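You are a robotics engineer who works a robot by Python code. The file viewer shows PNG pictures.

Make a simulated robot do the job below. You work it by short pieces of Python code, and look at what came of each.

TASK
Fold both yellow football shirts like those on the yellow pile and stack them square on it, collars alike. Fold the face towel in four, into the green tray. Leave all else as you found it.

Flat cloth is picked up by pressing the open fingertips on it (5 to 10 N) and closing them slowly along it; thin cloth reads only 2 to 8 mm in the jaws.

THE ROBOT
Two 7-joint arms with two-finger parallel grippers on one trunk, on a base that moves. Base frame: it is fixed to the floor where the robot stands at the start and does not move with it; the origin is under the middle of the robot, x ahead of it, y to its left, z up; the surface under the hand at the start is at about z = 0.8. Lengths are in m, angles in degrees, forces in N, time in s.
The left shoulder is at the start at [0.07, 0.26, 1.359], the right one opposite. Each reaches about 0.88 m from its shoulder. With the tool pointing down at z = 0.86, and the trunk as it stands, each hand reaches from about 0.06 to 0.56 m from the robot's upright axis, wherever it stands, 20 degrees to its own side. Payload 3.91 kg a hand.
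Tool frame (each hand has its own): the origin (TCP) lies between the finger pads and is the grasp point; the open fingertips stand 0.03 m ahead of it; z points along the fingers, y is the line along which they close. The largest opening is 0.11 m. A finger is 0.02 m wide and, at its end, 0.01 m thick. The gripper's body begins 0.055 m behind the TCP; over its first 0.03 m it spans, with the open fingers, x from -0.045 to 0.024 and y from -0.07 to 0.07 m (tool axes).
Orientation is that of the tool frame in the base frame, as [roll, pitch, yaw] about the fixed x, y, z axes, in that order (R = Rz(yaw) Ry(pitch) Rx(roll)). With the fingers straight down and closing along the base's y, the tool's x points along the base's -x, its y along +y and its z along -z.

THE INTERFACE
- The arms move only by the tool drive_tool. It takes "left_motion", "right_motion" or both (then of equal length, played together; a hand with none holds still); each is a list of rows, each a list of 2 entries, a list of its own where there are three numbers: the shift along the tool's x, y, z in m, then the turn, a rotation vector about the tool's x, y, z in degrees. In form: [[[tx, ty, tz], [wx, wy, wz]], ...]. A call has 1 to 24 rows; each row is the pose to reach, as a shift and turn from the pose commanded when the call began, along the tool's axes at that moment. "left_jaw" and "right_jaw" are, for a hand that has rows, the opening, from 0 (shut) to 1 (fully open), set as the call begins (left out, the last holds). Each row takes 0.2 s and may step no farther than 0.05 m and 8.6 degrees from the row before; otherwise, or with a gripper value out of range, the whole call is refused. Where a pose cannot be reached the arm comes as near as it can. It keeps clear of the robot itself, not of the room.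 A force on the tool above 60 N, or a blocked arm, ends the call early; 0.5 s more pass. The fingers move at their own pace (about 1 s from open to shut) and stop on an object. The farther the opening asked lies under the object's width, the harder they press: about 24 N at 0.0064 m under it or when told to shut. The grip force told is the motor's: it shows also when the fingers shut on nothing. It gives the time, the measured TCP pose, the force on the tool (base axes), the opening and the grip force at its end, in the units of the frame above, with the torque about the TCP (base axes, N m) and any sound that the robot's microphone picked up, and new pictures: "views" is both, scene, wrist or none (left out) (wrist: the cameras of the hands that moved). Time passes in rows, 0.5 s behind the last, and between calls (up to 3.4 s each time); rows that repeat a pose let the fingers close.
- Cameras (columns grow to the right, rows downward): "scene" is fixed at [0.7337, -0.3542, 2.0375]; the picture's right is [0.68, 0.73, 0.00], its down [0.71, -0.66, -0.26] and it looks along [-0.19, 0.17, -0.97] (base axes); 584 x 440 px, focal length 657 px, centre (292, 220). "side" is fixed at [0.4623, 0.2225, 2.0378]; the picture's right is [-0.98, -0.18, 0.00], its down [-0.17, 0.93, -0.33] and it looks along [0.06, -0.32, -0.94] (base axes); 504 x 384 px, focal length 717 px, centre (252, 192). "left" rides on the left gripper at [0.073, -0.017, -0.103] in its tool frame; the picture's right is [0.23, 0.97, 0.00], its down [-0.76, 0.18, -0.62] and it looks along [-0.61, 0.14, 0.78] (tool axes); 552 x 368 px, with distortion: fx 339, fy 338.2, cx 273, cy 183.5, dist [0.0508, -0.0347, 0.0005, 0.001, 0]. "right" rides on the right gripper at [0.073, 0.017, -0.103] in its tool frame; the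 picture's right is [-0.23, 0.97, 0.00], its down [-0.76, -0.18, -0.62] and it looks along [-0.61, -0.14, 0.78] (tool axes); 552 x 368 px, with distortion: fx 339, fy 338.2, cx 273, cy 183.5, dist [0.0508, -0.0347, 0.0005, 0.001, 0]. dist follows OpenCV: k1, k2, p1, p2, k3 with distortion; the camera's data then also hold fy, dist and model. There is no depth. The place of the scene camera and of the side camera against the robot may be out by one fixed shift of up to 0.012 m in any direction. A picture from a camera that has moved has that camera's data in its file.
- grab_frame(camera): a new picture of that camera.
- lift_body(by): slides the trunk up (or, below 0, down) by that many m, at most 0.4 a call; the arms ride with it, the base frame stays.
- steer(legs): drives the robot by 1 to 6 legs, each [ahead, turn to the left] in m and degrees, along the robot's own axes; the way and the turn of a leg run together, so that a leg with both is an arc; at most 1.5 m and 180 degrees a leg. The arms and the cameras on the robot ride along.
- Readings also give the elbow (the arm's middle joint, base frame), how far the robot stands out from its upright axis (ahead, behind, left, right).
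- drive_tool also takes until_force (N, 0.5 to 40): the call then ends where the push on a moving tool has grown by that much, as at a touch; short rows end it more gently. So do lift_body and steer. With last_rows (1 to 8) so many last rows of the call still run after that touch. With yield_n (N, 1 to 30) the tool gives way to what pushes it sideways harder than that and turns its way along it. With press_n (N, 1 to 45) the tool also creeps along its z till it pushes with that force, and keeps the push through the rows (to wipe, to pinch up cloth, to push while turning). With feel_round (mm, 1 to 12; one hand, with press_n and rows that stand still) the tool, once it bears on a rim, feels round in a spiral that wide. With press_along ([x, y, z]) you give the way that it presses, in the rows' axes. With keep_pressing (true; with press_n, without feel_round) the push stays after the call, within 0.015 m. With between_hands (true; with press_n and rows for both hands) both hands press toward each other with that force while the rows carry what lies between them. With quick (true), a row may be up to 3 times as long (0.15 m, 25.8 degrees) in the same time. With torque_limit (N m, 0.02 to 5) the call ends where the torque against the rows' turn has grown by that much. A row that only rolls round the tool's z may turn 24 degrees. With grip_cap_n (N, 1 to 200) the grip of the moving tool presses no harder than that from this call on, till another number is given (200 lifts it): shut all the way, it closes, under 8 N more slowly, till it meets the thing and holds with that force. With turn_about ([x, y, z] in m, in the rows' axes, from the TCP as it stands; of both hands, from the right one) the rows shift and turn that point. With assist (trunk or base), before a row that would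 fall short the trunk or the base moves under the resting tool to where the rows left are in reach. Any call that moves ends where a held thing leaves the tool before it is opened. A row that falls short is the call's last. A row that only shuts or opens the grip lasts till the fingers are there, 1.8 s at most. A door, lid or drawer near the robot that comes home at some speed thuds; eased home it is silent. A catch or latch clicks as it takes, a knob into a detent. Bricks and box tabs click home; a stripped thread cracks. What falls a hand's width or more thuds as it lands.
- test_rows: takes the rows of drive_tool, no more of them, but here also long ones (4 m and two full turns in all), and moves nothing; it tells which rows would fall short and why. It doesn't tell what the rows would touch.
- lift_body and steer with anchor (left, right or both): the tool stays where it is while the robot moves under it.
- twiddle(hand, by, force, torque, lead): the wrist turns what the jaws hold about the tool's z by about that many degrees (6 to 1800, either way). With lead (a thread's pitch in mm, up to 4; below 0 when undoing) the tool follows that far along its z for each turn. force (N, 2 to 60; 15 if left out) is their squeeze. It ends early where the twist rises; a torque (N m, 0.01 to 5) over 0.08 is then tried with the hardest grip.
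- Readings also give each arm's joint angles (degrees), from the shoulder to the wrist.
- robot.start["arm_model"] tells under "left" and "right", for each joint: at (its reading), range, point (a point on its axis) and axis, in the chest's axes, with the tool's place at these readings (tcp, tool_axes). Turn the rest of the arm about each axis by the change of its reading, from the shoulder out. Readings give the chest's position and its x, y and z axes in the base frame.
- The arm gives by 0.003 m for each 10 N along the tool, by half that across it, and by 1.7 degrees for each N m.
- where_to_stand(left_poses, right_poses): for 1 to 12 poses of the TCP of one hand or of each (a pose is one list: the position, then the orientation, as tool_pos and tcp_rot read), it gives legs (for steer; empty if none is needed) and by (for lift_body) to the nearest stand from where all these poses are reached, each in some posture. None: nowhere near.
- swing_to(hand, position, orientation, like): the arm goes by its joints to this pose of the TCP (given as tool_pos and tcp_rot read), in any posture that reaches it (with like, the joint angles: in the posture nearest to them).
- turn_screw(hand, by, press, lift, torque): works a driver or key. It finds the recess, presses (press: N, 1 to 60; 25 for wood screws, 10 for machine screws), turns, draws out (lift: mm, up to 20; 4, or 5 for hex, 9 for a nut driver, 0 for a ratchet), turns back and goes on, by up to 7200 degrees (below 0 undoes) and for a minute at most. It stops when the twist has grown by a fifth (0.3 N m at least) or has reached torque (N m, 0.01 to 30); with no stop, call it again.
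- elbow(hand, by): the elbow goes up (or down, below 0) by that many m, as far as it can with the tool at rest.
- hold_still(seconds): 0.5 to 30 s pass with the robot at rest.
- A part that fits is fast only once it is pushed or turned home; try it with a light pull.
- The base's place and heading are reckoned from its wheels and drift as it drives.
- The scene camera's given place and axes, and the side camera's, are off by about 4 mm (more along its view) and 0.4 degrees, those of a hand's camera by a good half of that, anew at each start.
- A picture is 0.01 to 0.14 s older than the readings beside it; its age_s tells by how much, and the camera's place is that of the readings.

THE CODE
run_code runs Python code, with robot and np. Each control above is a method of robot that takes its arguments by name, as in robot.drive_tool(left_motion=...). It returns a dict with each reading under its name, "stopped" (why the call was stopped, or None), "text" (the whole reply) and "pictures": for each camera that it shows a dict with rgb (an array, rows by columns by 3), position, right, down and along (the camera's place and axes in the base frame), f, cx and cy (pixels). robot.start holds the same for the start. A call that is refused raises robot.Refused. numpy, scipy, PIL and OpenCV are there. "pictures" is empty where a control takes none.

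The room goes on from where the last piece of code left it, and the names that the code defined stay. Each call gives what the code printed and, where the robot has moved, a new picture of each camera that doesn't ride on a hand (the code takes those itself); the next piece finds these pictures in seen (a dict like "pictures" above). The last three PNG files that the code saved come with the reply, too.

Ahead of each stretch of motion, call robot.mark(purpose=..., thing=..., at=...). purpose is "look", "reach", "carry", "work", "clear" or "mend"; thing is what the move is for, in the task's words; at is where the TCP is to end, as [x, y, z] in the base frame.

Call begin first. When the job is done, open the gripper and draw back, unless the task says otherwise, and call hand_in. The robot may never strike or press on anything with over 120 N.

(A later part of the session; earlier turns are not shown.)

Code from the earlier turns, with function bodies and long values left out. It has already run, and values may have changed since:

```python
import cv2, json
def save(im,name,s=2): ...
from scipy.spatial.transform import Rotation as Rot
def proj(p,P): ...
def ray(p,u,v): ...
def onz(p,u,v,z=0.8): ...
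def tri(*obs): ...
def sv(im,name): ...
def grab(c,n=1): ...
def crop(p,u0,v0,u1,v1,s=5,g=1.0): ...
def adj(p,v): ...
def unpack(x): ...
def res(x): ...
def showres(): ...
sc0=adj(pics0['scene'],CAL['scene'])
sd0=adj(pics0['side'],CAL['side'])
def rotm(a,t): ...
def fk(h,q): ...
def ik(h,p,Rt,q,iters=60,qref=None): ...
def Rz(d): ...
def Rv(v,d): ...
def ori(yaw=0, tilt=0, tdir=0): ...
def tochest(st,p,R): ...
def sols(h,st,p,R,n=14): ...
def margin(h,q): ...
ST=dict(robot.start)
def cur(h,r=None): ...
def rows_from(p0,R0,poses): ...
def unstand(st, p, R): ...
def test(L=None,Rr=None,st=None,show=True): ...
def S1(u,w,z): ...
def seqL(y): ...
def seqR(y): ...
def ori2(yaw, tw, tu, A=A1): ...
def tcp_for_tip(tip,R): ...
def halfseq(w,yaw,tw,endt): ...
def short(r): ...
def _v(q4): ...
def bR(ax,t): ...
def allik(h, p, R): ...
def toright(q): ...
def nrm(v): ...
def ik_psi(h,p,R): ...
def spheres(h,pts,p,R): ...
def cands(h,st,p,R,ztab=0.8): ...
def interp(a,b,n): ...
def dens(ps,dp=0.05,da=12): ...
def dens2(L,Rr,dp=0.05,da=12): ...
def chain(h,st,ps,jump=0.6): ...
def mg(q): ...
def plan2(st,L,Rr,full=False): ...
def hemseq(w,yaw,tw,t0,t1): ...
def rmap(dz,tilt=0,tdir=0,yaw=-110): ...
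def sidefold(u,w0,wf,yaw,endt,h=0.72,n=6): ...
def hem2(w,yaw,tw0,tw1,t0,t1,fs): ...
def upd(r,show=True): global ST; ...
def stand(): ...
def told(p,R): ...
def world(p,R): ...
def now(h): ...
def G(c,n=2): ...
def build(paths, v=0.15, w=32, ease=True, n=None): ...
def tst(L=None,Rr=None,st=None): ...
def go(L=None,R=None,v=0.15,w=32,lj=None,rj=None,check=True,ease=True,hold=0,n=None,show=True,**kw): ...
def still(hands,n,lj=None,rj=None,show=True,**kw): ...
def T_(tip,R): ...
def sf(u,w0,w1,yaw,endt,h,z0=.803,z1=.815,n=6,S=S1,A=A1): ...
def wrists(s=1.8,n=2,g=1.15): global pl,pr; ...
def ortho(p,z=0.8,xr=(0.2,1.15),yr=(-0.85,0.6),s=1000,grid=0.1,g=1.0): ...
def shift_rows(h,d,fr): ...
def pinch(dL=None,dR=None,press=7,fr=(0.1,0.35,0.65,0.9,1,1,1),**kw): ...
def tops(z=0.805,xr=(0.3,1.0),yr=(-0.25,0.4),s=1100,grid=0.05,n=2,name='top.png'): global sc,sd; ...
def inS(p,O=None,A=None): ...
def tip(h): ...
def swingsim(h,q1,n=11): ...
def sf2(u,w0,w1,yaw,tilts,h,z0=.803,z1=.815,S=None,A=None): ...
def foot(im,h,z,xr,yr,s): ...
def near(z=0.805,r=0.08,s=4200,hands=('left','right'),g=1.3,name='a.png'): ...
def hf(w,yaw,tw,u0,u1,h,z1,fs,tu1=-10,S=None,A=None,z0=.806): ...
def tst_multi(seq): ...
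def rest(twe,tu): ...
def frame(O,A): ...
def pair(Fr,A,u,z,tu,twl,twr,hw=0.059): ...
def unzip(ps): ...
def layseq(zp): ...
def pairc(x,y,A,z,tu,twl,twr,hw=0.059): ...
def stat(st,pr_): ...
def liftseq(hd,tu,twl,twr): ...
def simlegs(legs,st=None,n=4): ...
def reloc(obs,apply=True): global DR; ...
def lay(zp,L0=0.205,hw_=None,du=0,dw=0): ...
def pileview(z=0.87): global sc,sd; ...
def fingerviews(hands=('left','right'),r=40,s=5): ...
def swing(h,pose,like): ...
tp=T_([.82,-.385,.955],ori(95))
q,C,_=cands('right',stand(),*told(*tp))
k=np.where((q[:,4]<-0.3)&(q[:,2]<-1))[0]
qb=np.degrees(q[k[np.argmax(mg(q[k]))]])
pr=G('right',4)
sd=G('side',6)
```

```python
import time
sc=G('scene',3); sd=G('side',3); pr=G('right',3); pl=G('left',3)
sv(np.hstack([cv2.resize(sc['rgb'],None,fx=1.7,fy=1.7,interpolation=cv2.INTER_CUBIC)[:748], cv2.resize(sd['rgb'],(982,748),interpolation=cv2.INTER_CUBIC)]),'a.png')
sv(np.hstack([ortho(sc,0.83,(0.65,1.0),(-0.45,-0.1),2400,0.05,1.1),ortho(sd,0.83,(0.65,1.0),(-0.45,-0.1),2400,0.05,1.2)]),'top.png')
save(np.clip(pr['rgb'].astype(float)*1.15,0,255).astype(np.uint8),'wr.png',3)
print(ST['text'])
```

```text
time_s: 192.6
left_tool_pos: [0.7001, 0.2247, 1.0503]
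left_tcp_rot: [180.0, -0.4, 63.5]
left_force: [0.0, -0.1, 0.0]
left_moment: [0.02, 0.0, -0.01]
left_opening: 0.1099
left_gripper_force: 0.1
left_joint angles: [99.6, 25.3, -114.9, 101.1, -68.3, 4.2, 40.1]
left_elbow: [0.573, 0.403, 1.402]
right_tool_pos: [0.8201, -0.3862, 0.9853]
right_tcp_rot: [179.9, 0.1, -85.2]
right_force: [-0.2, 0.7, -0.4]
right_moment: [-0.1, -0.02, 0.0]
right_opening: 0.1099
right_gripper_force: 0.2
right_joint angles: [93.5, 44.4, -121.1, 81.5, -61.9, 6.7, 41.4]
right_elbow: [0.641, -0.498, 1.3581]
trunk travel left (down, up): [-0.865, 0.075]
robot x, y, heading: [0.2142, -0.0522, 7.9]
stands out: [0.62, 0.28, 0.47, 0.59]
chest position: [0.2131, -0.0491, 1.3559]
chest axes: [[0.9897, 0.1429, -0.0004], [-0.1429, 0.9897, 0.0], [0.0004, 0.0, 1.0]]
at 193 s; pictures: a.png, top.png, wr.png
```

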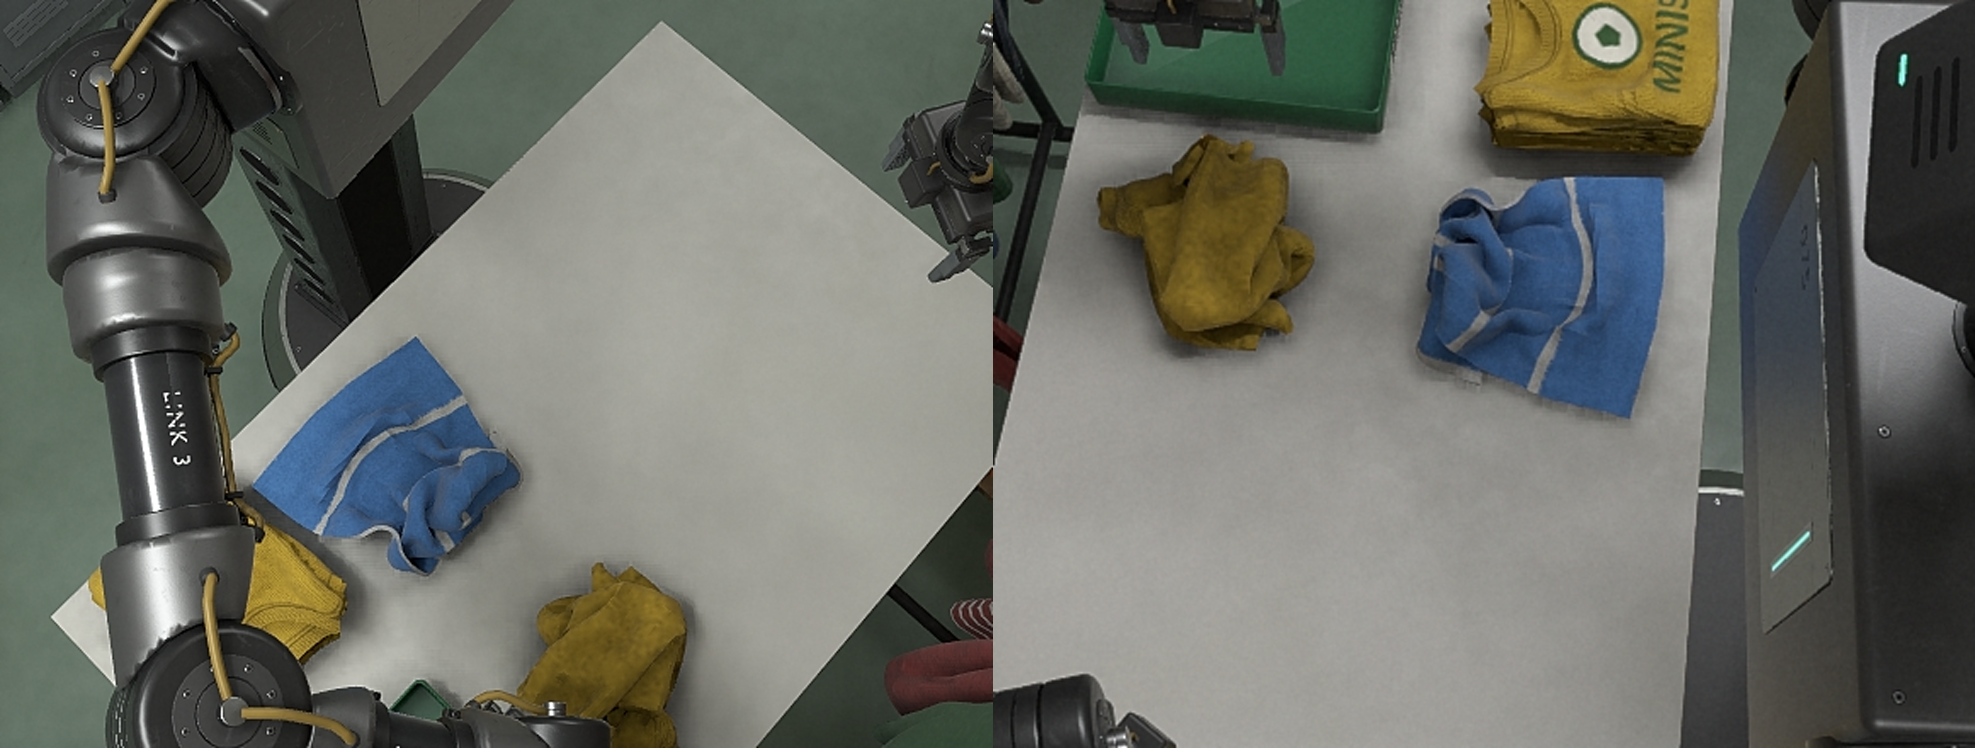

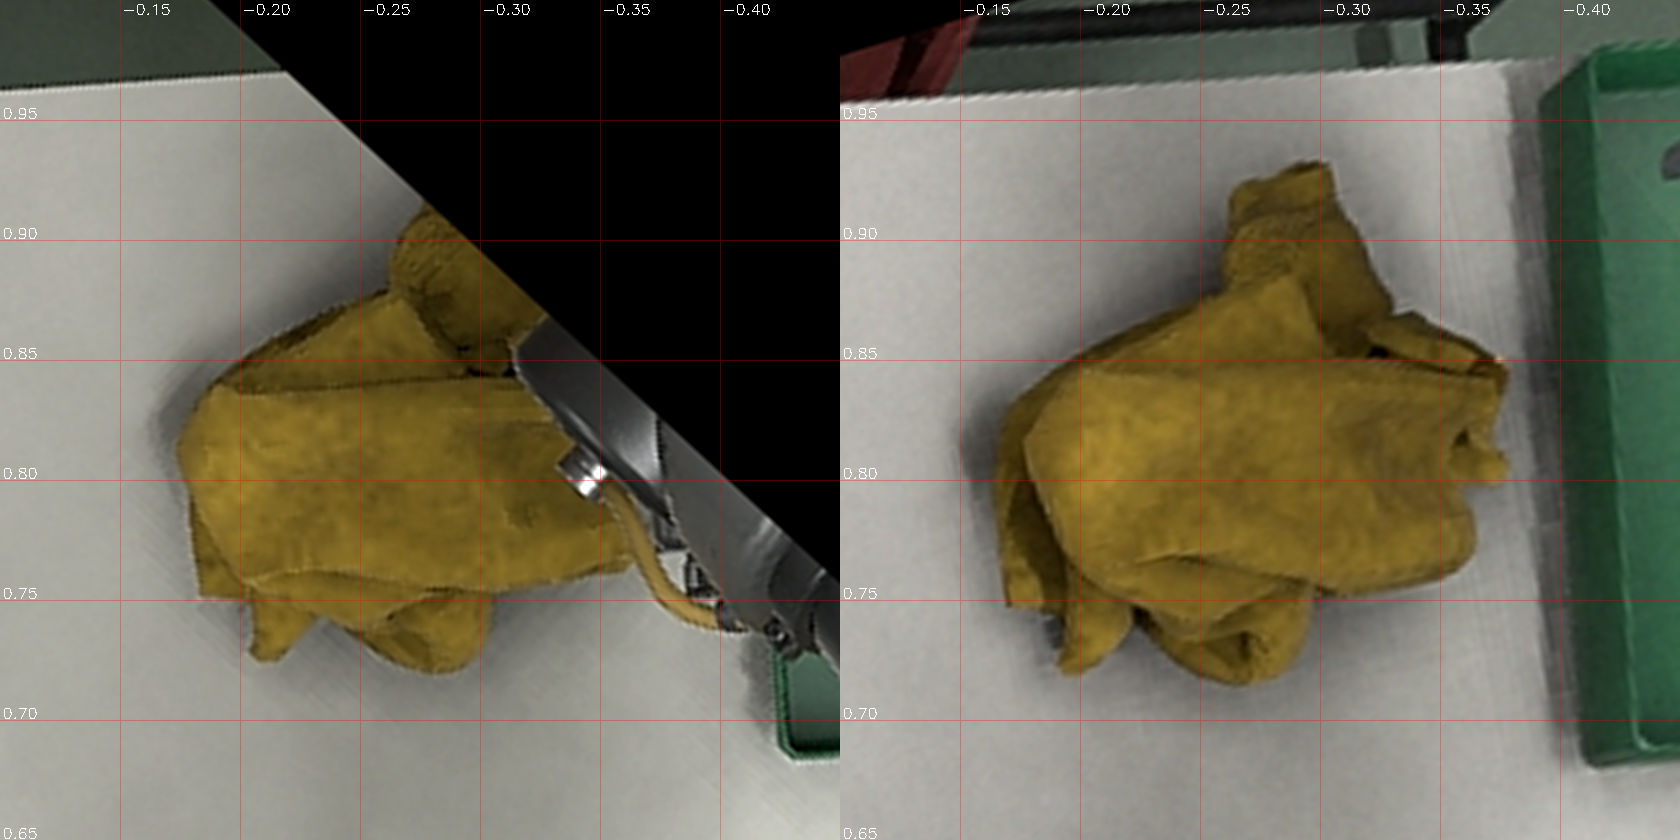

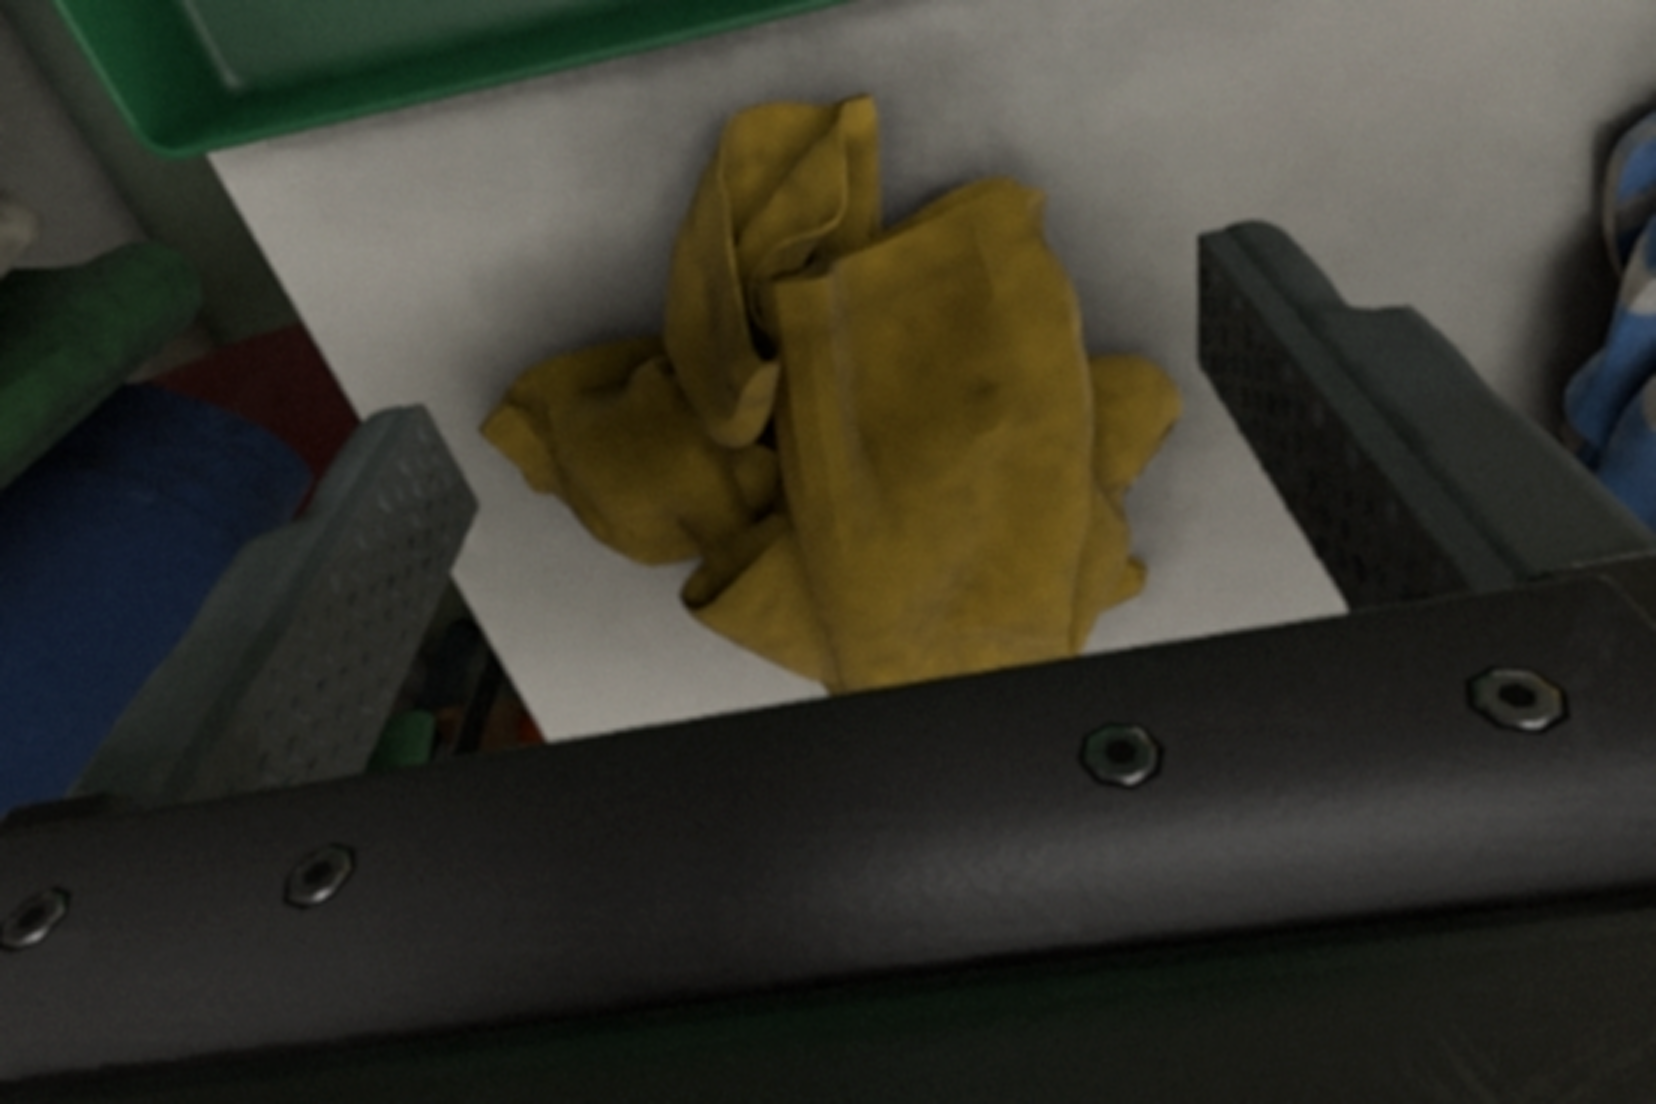

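```python
print(robot.start['pictures'].keys())
P=robot.start['pictures']
sv(np.hstack([cv2.resize(P['scene']['rgb'],None,fx=1.7,fy=1.7,interpolation=cv2.INTER_CUBIC)[:748], cv2.resize(P['side']['rgb'],(982,748),interpolation=cv2.INTER_CUBIC)]),'a.png')
if 'left' in P: sv(np.hstack([cv2.resize(P[k]['rgb'],None,fx=1.7,fy=1.7,interpolation=cv2.INTER_CUBIC) for k in ['left','right']]),'b.png')
save(np.clip(pl['rgb'].astype(float)*1.15,0,255).astype(np.uint8),'wr.png',2)
```

```text
dict_keys(['scene', 'right', 'left', 'side'])
at 193 s; pictures: a.png, b.png, wr.png
```

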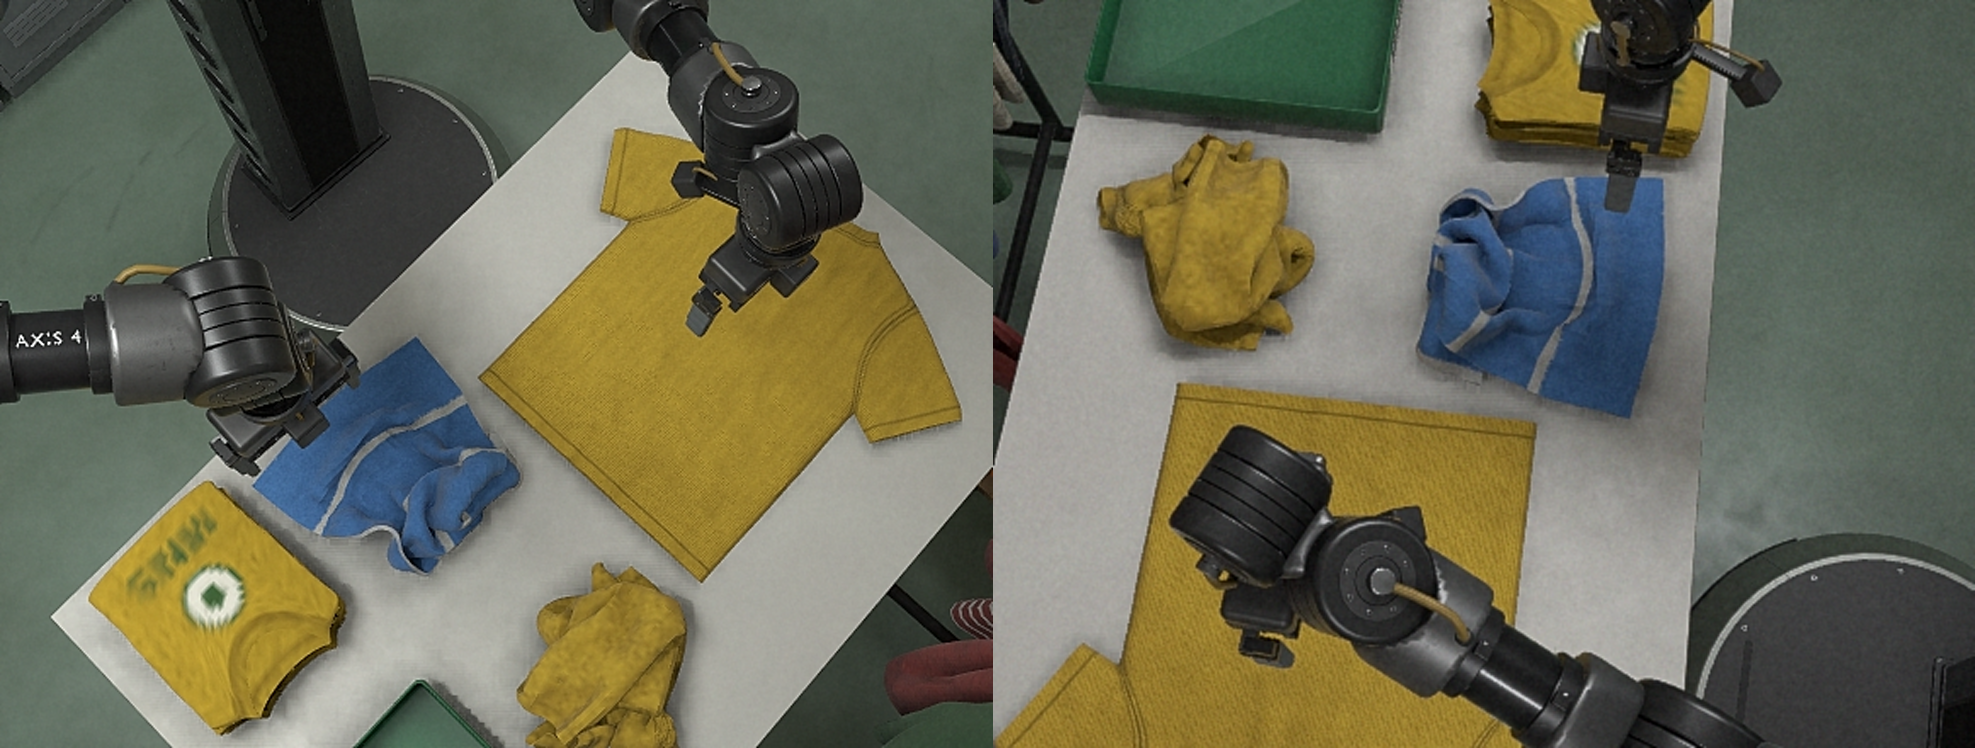

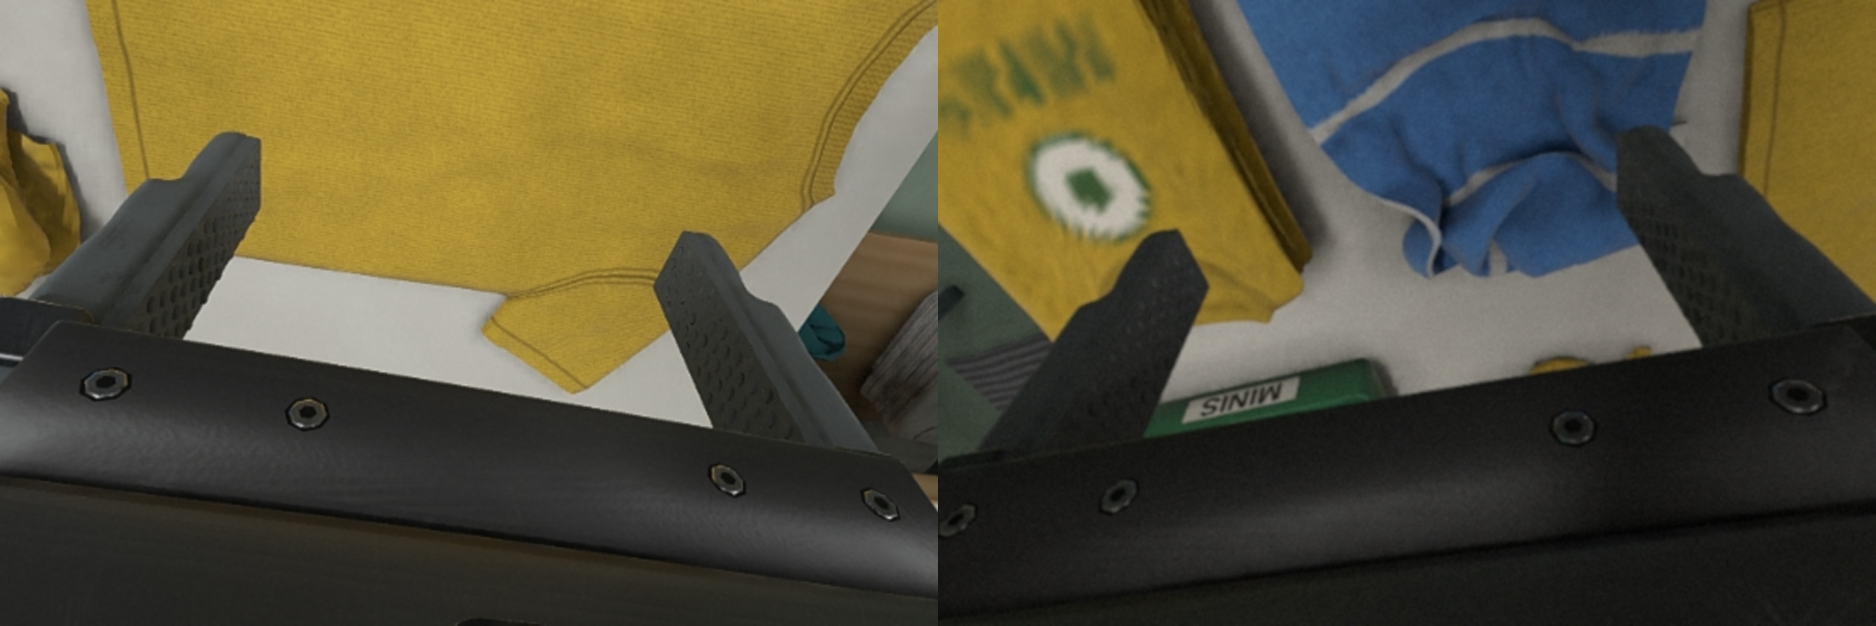

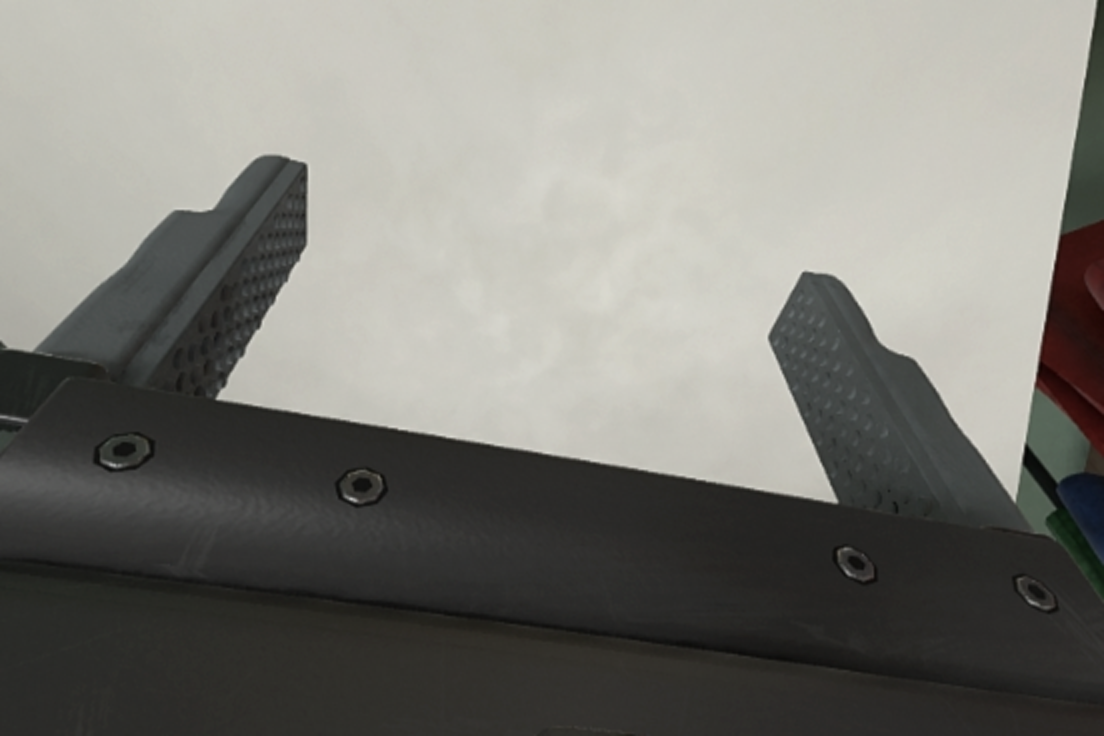

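```python
robot.mark(purpose='reach',thing='crumpled yellow football shirt (hem corner)',at=[0.822,-0.347,0.87])
go(R=[T_([0.822,-0.349,0.878],ori(93))],rj=0.45,v=0.12)
pr2=G('right',3)
save(np.clip(pr2['rgb'].astype(float)*1.3,0,255).astype(np.uint8),'wr.png',3)
pr_old=pr; pr=pr2
near(0.85,0.07,5500,hands=('right',))
```

```text
t 194.1 stopped: None ["right joints allow a turn about the tool's z of: [140.0, -230.0]"] base [0.2142, -0.0522, 7.9] zc 1.356
   L [0.6998, 0.2248, 1.0504] [180.0, -0.4, 63.5] F [0.1, -0.1, 0.1] op 0.1099 g 0.0 q [100, 25, -115, 101, -68, 4, 40]
   R [0.8201, -0.3496, 0.9073] [-180.0, -0.2, -86.6] F [-0.4, 0.7, 0.0] op 0.0498 g 0.0 q [83, 38, -120, 74, -56, 3, 44]
at 194 s; pictures: scene, side, wr.png, a.png
```

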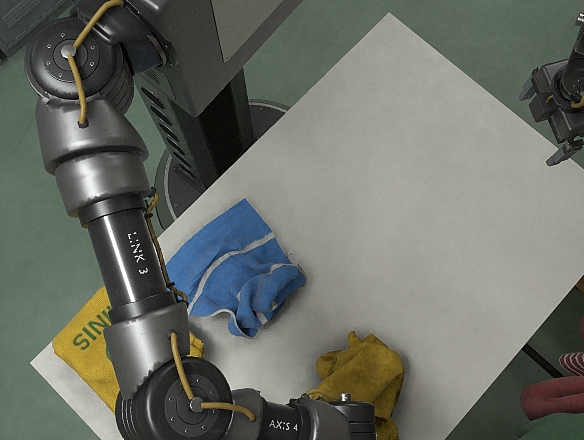

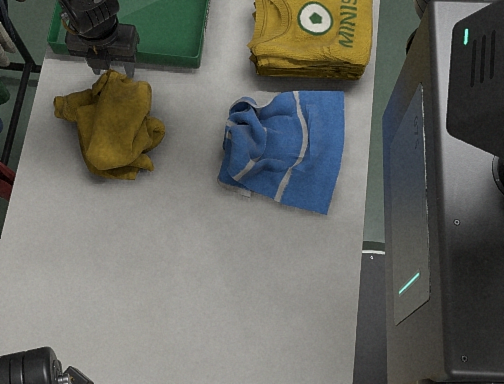

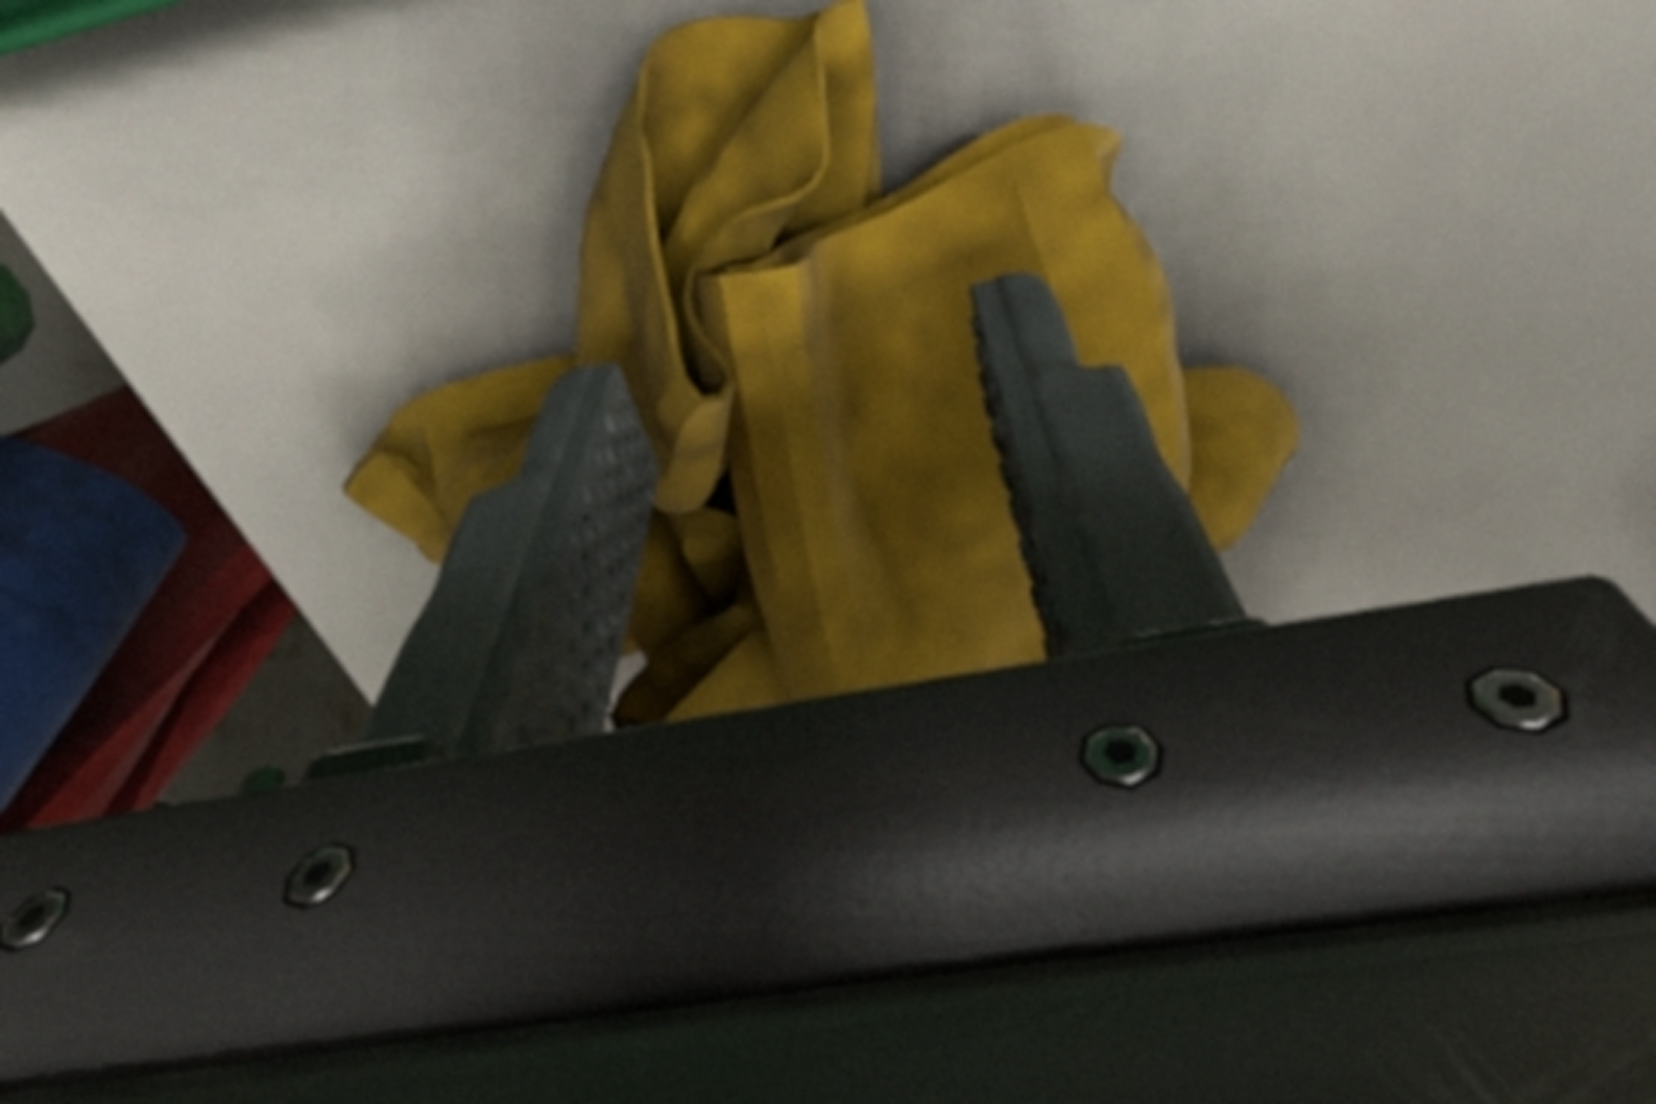

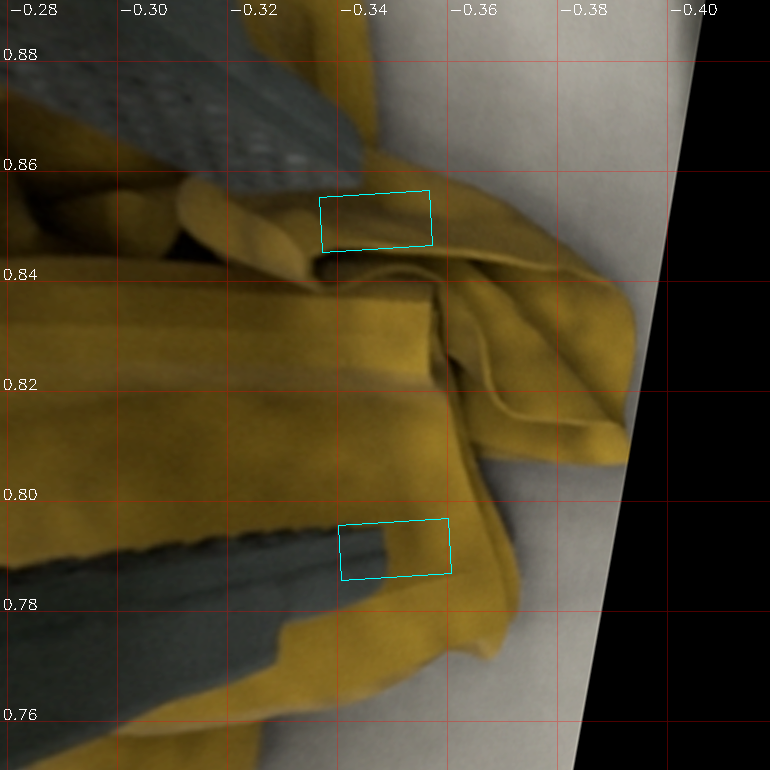

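```python
for nm,a,b in [('corner',(776,283),(720,277)),('band',(835,273),(805,264)),('rimA',(778,365),(728,398)),('rimtop',(737,420),(682,432)),('rimB',(722,160),(640,80)),('rimC',(843,215),(826,165)),('side',(1045,192),(1118,131)),('rimlow',(735,447),(690,513))]:
    print(nm,tri((pr_old,a[0]/3,a[1]/3),(pr2,b[0]/3,b[1]/3)))
```

```text
corner (array([ 0.8346, -0.3599,  0.8574]), [0.0002, 0.0002])
band (array([ 0.8202, -0.3633,  0.8651]), [0.0005, 0.0005])
rimA (array([ 0.837 , -0.342 ,  0.8641]), [0.0, 0.0])
rimtop (array([ 0.8551, -0.3138,  0.8321]), [0.0039, 0.0039])
rimB (array([ 0.843 , -0.3857,  0.8416]), [0.0008, 0.0008])
rimC (array([ 0.8164, -0.371 ,  0.8488]), [0.0006, 0.0006])
side (array([ 0.7655, -0.3598,  0.8234]), [0.0003, 0.0003])
rimlow (array([ 0.8565, -0.3033,  0.8384]), [0.0008, 0.0008])
at 194 s; pictures: none, as the robot has not moved
```

```python
go(R=[T_([0.8165,-0.344,0.862],ori(93)),T_([0.8165,-0.344,0.840],ori(93))],rj=0.42,v=0.06,until_force=6)
pr=G('right',3)
save(np.clip(pr['rgb'].astype(float)*1.3,0,255).astype(np.uint8),'wr.png',3)
sd=G('side',3); sv(crop(sd,30,30,200,200,6,1.3),'a.png')
```

```text
t 196.2 stopped: None ["right joints allow a turn about the tool's z of: [150.0, -230.0]"] base [0.2142, -0.0522, 7.9] zc 1.3559
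   L [0.6999, 0.2247, 1.0504] [180.0, -0.4, 63.5] F [0.0, -0.2, -0.1] op 0.1099 g 0.1 q [100, 25, -115, 101, -68, 4, 40]
   R [0.8158, -0.3456, 0.8696] [-179.8, 0.2, -87.1] F [-0.3, 0.5, 0.0] op 0.0455 g 0.0 q [78, 36, -119, 70, -52, 2, 43]
at 197 s; pictures: scene, side, wr.png, a.png
```

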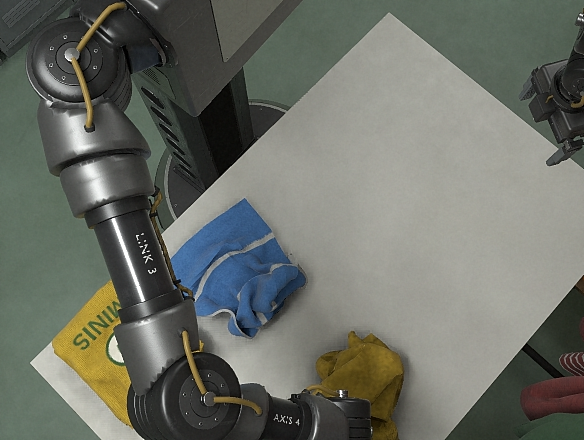

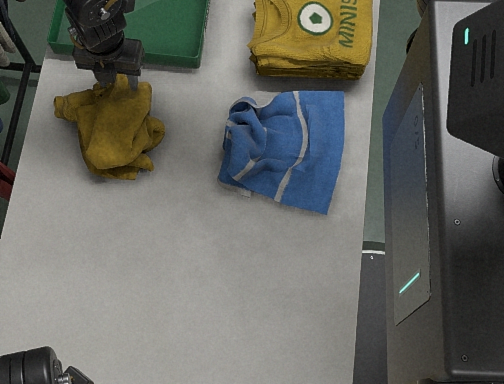

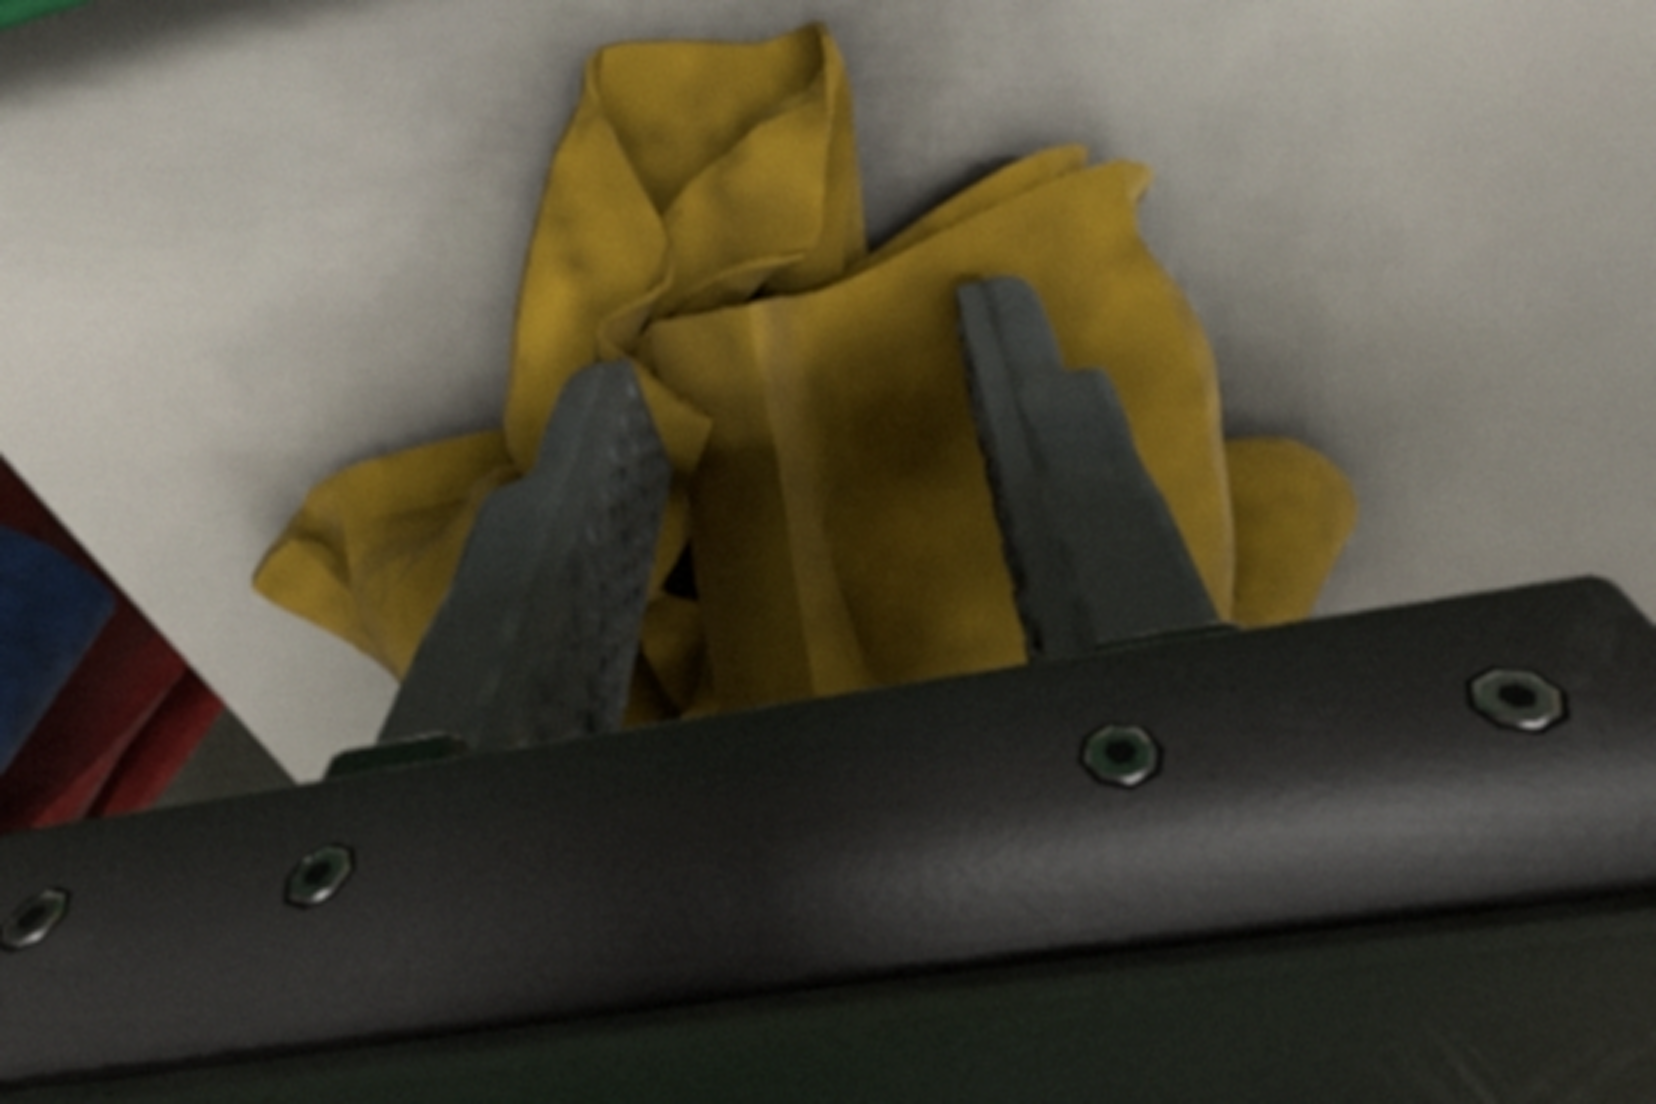

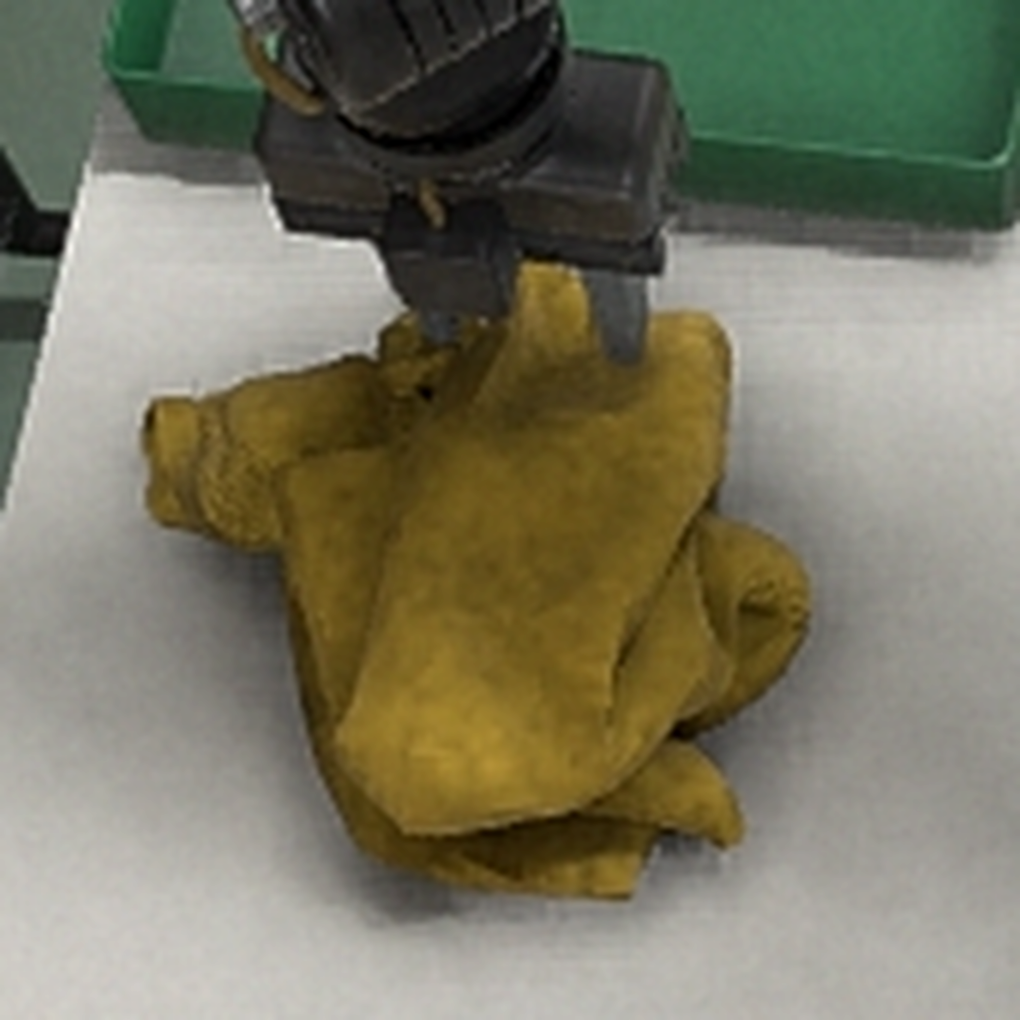

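```python
r=upd(robot.drive_tool(right_motion=shift_rows('right',[-0.004,0,-0.002],(0.3,0.7,1,1,1)),right_jaw=0))
pr=G('right',3)
save(np.clip(pr['rgb'].astype(float)*1.3,0,255).astype(np.uint8),'wr.png',3)
sd=G('side',3); sv(crop(sd,30,30,200,200,6,1.3),'a.png')
```

```text
t 197.9 stopped: None ["right joints allow a turn about the tool's z of: [140.0, -230.0]"] base [0.2142, -0.0522, 7.9] zc 1.3559
   L [0.6999, 0.2246, 1.0504] [180.0, -0.4, 63.5] F [-0.1, -0.4, 0.1] op 0.1099 g 0.0 q [100, 25, -115, 101, -68, 4, 40]
   R [0.8118, -0.3448, 0.8679] [-179.8, 0.2, -87.1] F [-0.1, 0.5, 0.2] op 0.0033 g 24.1 q [78, 36, -119, 71, -52, 2, 43]
at 198 s; pictures: scene, side, wr.png, a.png
```

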